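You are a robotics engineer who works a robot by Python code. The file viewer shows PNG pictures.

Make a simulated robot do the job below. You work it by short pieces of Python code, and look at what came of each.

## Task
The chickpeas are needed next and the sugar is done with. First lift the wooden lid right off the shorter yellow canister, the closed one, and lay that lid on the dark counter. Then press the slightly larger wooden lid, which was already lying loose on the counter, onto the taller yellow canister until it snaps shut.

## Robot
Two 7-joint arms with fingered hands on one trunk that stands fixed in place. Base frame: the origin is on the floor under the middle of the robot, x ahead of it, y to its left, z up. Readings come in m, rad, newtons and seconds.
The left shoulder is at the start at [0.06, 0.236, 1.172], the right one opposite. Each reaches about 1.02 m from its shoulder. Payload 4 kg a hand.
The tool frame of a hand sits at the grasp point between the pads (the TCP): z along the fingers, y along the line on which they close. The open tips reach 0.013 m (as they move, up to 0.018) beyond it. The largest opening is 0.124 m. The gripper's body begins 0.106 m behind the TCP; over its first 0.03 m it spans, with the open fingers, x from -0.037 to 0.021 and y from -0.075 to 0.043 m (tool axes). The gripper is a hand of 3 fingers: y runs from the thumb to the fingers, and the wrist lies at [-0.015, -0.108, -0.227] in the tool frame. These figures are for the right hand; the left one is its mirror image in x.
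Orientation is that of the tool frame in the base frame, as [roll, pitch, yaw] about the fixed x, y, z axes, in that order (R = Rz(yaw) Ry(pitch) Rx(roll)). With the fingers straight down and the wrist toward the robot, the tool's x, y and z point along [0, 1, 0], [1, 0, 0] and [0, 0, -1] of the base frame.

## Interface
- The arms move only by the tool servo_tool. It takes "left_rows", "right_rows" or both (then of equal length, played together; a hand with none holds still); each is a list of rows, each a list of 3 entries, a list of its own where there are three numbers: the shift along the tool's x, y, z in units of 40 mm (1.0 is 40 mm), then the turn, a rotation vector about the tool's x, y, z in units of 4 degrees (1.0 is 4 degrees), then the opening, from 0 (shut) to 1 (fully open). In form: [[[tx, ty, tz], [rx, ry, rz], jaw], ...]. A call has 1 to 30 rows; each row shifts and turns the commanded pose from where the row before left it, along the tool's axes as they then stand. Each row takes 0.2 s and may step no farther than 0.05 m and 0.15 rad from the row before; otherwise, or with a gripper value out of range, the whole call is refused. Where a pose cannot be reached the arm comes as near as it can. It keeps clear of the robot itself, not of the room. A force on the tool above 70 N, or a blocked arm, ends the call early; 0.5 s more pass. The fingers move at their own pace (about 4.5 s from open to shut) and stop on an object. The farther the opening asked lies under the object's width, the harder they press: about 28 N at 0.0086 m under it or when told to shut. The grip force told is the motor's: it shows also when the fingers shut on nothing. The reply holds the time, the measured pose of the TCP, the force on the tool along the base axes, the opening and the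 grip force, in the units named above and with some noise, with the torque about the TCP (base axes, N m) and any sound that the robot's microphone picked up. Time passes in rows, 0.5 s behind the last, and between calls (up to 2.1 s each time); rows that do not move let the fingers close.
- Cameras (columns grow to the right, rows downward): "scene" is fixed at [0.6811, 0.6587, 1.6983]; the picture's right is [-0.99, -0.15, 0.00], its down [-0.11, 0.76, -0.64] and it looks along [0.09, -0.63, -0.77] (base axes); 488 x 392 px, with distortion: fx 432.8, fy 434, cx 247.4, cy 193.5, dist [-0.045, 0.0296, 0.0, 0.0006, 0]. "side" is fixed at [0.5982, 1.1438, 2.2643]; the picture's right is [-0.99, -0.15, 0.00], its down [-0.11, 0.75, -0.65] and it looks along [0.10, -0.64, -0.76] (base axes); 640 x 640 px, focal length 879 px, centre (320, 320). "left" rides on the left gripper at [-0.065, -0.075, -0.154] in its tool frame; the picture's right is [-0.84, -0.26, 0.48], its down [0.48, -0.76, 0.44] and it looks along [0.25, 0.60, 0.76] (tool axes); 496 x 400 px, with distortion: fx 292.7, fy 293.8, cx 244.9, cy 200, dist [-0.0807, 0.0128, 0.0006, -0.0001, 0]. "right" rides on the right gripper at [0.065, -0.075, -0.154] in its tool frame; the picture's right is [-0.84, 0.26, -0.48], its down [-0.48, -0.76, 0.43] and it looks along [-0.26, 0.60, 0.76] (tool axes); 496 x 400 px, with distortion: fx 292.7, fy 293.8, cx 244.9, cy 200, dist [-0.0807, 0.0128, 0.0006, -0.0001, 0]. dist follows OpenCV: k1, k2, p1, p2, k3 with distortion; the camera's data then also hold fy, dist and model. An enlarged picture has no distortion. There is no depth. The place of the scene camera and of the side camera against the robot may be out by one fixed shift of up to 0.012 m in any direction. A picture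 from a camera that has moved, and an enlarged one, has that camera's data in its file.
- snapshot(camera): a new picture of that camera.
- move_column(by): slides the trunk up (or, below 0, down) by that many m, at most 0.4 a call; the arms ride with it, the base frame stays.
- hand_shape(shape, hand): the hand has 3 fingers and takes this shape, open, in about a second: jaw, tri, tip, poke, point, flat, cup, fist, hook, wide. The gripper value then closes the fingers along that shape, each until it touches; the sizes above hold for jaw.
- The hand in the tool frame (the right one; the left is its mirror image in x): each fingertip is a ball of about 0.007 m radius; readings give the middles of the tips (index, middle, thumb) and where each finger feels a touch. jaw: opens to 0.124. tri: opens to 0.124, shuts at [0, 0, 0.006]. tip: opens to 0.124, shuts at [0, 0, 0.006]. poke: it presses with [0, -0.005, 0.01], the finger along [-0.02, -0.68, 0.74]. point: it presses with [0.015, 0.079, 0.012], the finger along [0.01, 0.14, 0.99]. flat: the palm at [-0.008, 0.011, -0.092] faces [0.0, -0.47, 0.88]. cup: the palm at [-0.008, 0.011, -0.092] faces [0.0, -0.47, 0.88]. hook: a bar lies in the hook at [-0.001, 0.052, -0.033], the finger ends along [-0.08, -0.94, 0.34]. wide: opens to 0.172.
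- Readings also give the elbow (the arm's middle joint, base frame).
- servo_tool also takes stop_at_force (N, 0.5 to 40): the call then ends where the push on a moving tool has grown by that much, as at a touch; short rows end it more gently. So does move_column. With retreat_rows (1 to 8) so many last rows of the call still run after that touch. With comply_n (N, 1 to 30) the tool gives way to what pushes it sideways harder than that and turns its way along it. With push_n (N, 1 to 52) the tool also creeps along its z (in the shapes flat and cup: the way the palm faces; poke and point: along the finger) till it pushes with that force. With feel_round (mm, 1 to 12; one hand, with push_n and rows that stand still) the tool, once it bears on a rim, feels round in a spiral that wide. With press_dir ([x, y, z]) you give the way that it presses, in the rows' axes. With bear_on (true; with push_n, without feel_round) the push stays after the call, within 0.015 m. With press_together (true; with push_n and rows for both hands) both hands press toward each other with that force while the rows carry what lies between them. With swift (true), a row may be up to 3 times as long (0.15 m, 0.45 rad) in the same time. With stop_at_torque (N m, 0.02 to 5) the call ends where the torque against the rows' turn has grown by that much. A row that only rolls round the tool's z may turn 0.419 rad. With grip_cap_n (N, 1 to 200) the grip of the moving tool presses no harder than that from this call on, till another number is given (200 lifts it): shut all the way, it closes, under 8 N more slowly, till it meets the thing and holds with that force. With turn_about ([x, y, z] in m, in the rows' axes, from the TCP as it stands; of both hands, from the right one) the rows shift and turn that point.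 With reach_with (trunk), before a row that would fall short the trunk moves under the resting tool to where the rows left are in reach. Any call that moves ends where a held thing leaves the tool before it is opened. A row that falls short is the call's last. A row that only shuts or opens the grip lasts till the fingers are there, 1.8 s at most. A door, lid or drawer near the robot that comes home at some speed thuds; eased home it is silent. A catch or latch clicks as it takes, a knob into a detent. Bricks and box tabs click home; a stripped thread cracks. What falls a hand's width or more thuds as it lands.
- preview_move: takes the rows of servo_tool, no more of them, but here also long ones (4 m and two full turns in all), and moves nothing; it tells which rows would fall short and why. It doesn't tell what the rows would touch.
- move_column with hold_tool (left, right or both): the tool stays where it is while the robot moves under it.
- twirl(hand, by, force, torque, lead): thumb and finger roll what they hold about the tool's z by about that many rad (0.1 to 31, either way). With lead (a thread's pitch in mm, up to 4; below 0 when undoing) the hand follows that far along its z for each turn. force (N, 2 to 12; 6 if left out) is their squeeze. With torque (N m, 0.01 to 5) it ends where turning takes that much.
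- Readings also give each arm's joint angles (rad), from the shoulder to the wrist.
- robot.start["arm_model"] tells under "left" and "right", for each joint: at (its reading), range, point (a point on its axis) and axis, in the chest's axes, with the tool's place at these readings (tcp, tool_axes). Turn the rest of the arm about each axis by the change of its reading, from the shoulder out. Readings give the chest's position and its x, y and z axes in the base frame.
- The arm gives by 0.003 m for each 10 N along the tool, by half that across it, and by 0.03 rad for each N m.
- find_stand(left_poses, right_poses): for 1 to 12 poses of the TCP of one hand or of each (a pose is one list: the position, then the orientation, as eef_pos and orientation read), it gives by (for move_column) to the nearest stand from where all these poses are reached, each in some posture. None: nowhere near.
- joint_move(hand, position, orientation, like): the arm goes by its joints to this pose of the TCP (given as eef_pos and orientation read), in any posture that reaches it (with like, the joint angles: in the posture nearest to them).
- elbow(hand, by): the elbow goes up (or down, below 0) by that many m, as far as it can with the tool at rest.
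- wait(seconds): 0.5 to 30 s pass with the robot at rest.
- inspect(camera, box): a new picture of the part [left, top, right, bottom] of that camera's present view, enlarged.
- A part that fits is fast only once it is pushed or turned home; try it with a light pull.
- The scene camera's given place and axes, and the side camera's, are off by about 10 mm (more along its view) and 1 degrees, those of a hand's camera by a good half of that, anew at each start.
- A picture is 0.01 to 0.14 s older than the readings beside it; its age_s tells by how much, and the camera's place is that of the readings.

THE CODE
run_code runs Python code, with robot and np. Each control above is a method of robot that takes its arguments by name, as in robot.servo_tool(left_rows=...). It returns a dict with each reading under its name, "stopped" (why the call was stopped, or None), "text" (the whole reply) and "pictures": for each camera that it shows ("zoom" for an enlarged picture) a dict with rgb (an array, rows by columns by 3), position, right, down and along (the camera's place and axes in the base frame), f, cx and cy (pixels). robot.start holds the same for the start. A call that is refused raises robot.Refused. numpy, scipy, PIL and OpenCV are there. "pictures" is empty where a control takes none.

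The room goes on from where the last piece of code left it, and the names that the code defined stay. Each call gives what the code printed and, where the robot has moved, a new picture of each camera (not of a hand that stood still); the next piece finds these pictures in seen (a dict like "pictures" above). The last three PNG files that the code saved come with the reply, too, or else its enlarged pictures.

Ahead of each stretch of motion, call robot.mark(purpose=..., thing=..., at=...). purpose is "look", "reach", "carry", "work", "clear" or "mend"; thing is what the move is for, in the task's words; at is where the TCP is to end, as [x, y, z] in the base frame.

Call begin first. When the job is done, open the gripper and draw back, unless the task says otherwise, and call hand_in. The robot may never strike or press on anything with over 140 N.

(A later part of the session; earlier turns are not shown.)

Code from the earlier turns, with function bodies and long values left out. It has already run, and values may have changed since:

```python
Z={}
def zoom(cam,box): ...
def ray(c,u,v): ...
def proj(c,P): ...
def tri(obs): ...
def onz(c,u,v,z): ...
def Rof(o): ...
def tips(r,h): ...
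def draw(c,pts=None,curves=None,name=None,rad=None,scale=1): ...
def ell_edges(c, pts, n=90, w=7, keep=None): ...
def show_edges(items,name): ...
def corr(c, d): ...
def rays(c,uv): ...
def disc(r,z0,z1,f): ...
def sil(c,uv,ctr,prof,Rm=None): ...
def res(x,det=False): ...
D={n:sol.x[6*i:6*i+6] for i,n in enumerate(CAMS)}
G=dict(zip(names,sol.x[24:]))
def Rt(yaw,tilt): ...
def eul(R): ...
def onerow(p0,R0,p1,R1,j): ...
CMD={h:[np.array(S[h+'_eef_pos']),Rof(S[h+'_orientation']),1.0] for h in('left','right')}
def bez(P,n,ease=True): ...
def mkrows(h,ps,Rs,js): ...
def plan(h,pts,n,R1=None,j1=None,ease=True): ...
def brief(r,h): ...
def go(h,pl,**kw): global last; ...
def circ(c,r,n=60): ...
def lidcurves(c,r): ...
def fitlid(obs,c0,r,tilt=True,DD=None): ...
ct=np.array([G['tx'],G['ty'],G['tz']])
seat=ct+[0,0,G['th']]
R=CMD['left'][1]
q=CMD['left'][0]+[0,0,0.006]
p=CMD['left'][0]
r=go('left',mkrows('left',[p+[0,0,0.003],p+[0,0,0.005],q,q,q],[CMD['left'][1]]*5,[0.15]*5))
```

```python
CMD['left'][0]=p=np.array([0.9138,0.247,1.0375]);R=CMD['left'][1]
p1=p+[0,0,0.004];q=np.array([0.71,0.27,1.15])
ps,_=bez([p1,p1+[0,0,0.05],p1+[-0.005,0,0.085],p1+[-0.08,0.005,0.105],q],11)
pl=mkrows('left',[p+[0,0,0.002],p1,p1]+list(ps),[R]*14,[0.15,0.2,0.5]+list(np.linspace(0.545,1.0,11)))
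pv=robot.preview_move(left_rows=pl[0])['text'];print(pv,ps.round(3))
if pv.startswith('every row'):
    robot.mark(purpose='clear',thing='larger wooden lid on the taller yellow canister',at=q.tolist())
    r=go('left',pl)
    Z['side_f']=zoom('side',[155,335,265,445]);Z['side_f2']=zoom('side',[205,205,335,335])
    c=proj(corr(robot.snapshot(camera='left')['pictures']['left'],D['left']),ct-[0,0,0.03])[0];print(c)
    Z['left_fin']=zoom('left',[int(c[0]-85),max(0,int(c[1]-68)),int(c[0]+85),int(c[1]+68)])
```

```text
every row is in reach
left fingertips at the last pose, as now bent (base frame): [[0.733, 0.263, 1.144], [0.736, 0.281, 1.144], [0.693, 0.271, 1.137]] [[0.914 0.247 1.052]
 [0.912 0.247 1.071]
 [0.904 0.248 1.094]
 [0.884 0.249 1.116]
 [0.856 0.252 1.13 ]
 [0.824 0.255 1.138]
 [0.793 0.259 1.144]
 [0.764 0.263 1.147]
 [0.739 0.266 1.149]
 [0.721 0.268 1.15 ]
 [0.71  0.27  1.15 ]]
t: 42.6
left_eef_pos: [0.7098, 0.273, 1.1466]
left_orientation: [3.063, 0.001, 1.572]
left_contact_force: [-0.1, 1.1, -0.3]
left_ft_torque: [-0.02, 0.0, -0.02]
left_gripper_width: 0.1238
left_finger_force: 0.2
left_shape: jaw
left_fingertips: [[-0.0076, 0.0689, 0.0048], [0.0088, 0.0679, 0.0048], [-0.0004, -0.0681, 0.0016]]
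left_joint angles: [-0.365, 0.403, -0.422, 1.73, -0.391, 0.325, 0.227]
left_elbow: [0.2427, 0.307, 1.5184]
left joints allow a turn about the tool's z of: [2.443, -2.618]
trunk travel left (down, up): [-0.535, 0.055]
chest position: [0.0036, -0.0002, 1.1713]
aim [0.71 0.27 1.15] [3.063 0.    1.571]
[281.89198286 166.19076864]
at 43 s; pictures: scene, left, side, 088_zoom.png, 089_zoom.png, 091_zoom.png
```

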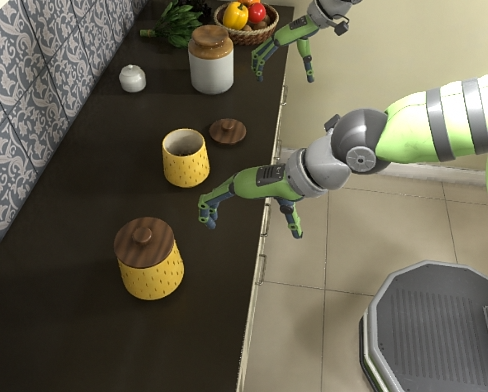

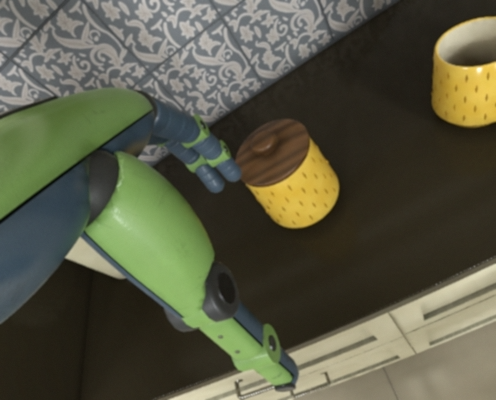

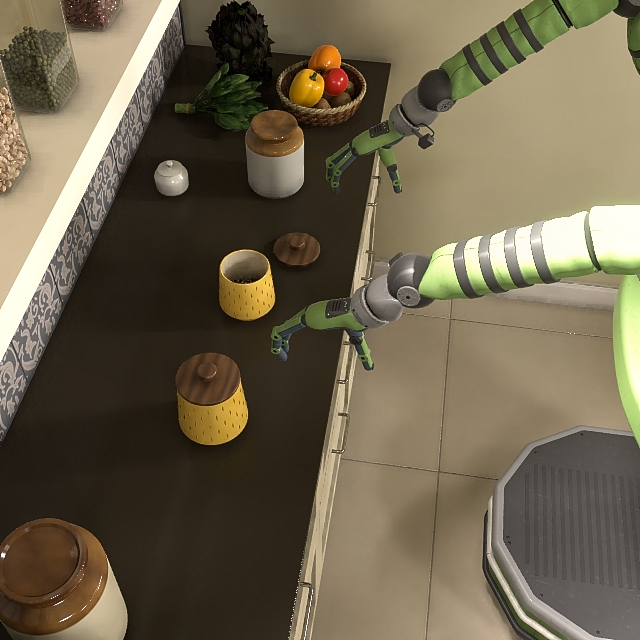

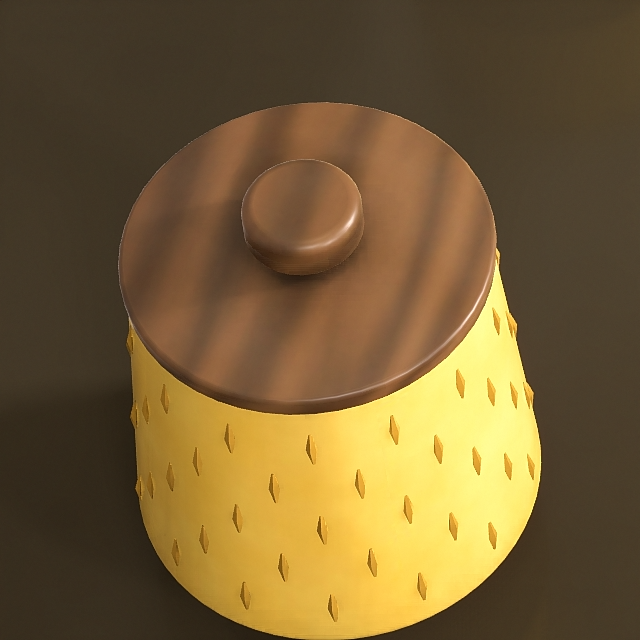

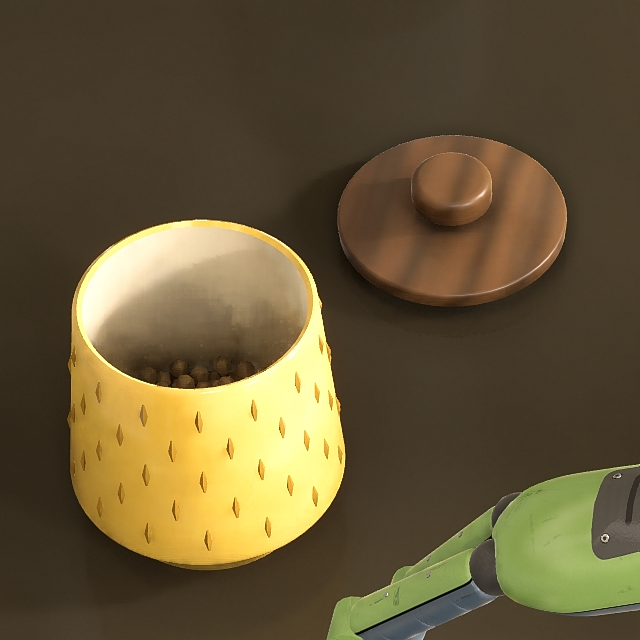

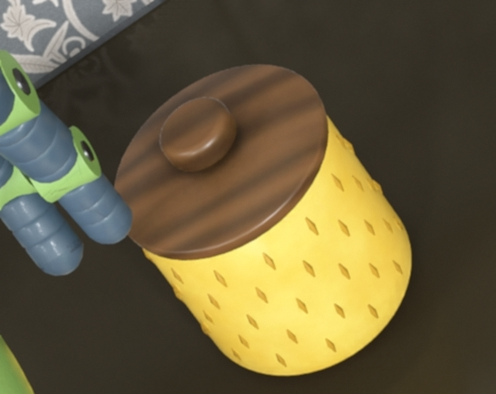

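```python
F={'side_f':ell_edges(Z['side_f'],[(119,260),(170,158),(320,102),(445,142),(496,243),(445,355),(298,414),(165,368)],w=5),
 'left_fin':ell_edges(Z['left_fin'],[(262,64),(312,85),(328,130),(292,210),(185,259),(135,243),(125,152),(185,88)],w=4,keep=lambda x,y: not(x<138 and y>175))}
print('seat expected',seat.round(4));print('both',fitlid(F,seat,G['lr']))
for k in F: print(k,fitlid({k:F[k]},seat,G['lr']))
```

```text
seat expected [0.9192 0.2501 1.023 ]
both (array([0.9198, 0.2507, 1.0246]), array([0.07, 0.42]), 0.88)
side_f (array([0.9199, 0.2504, 1.0245]), array([0.14, 0.04]), 0.48)
left_fin (array([0.9214, 0.2511, 1.023 ]), array([0.01, 0.  ]), 0.67)
at 43 s; pictures: none, as the robot has not moved
```

Request:
hand_in()

```text
Handed in.
```

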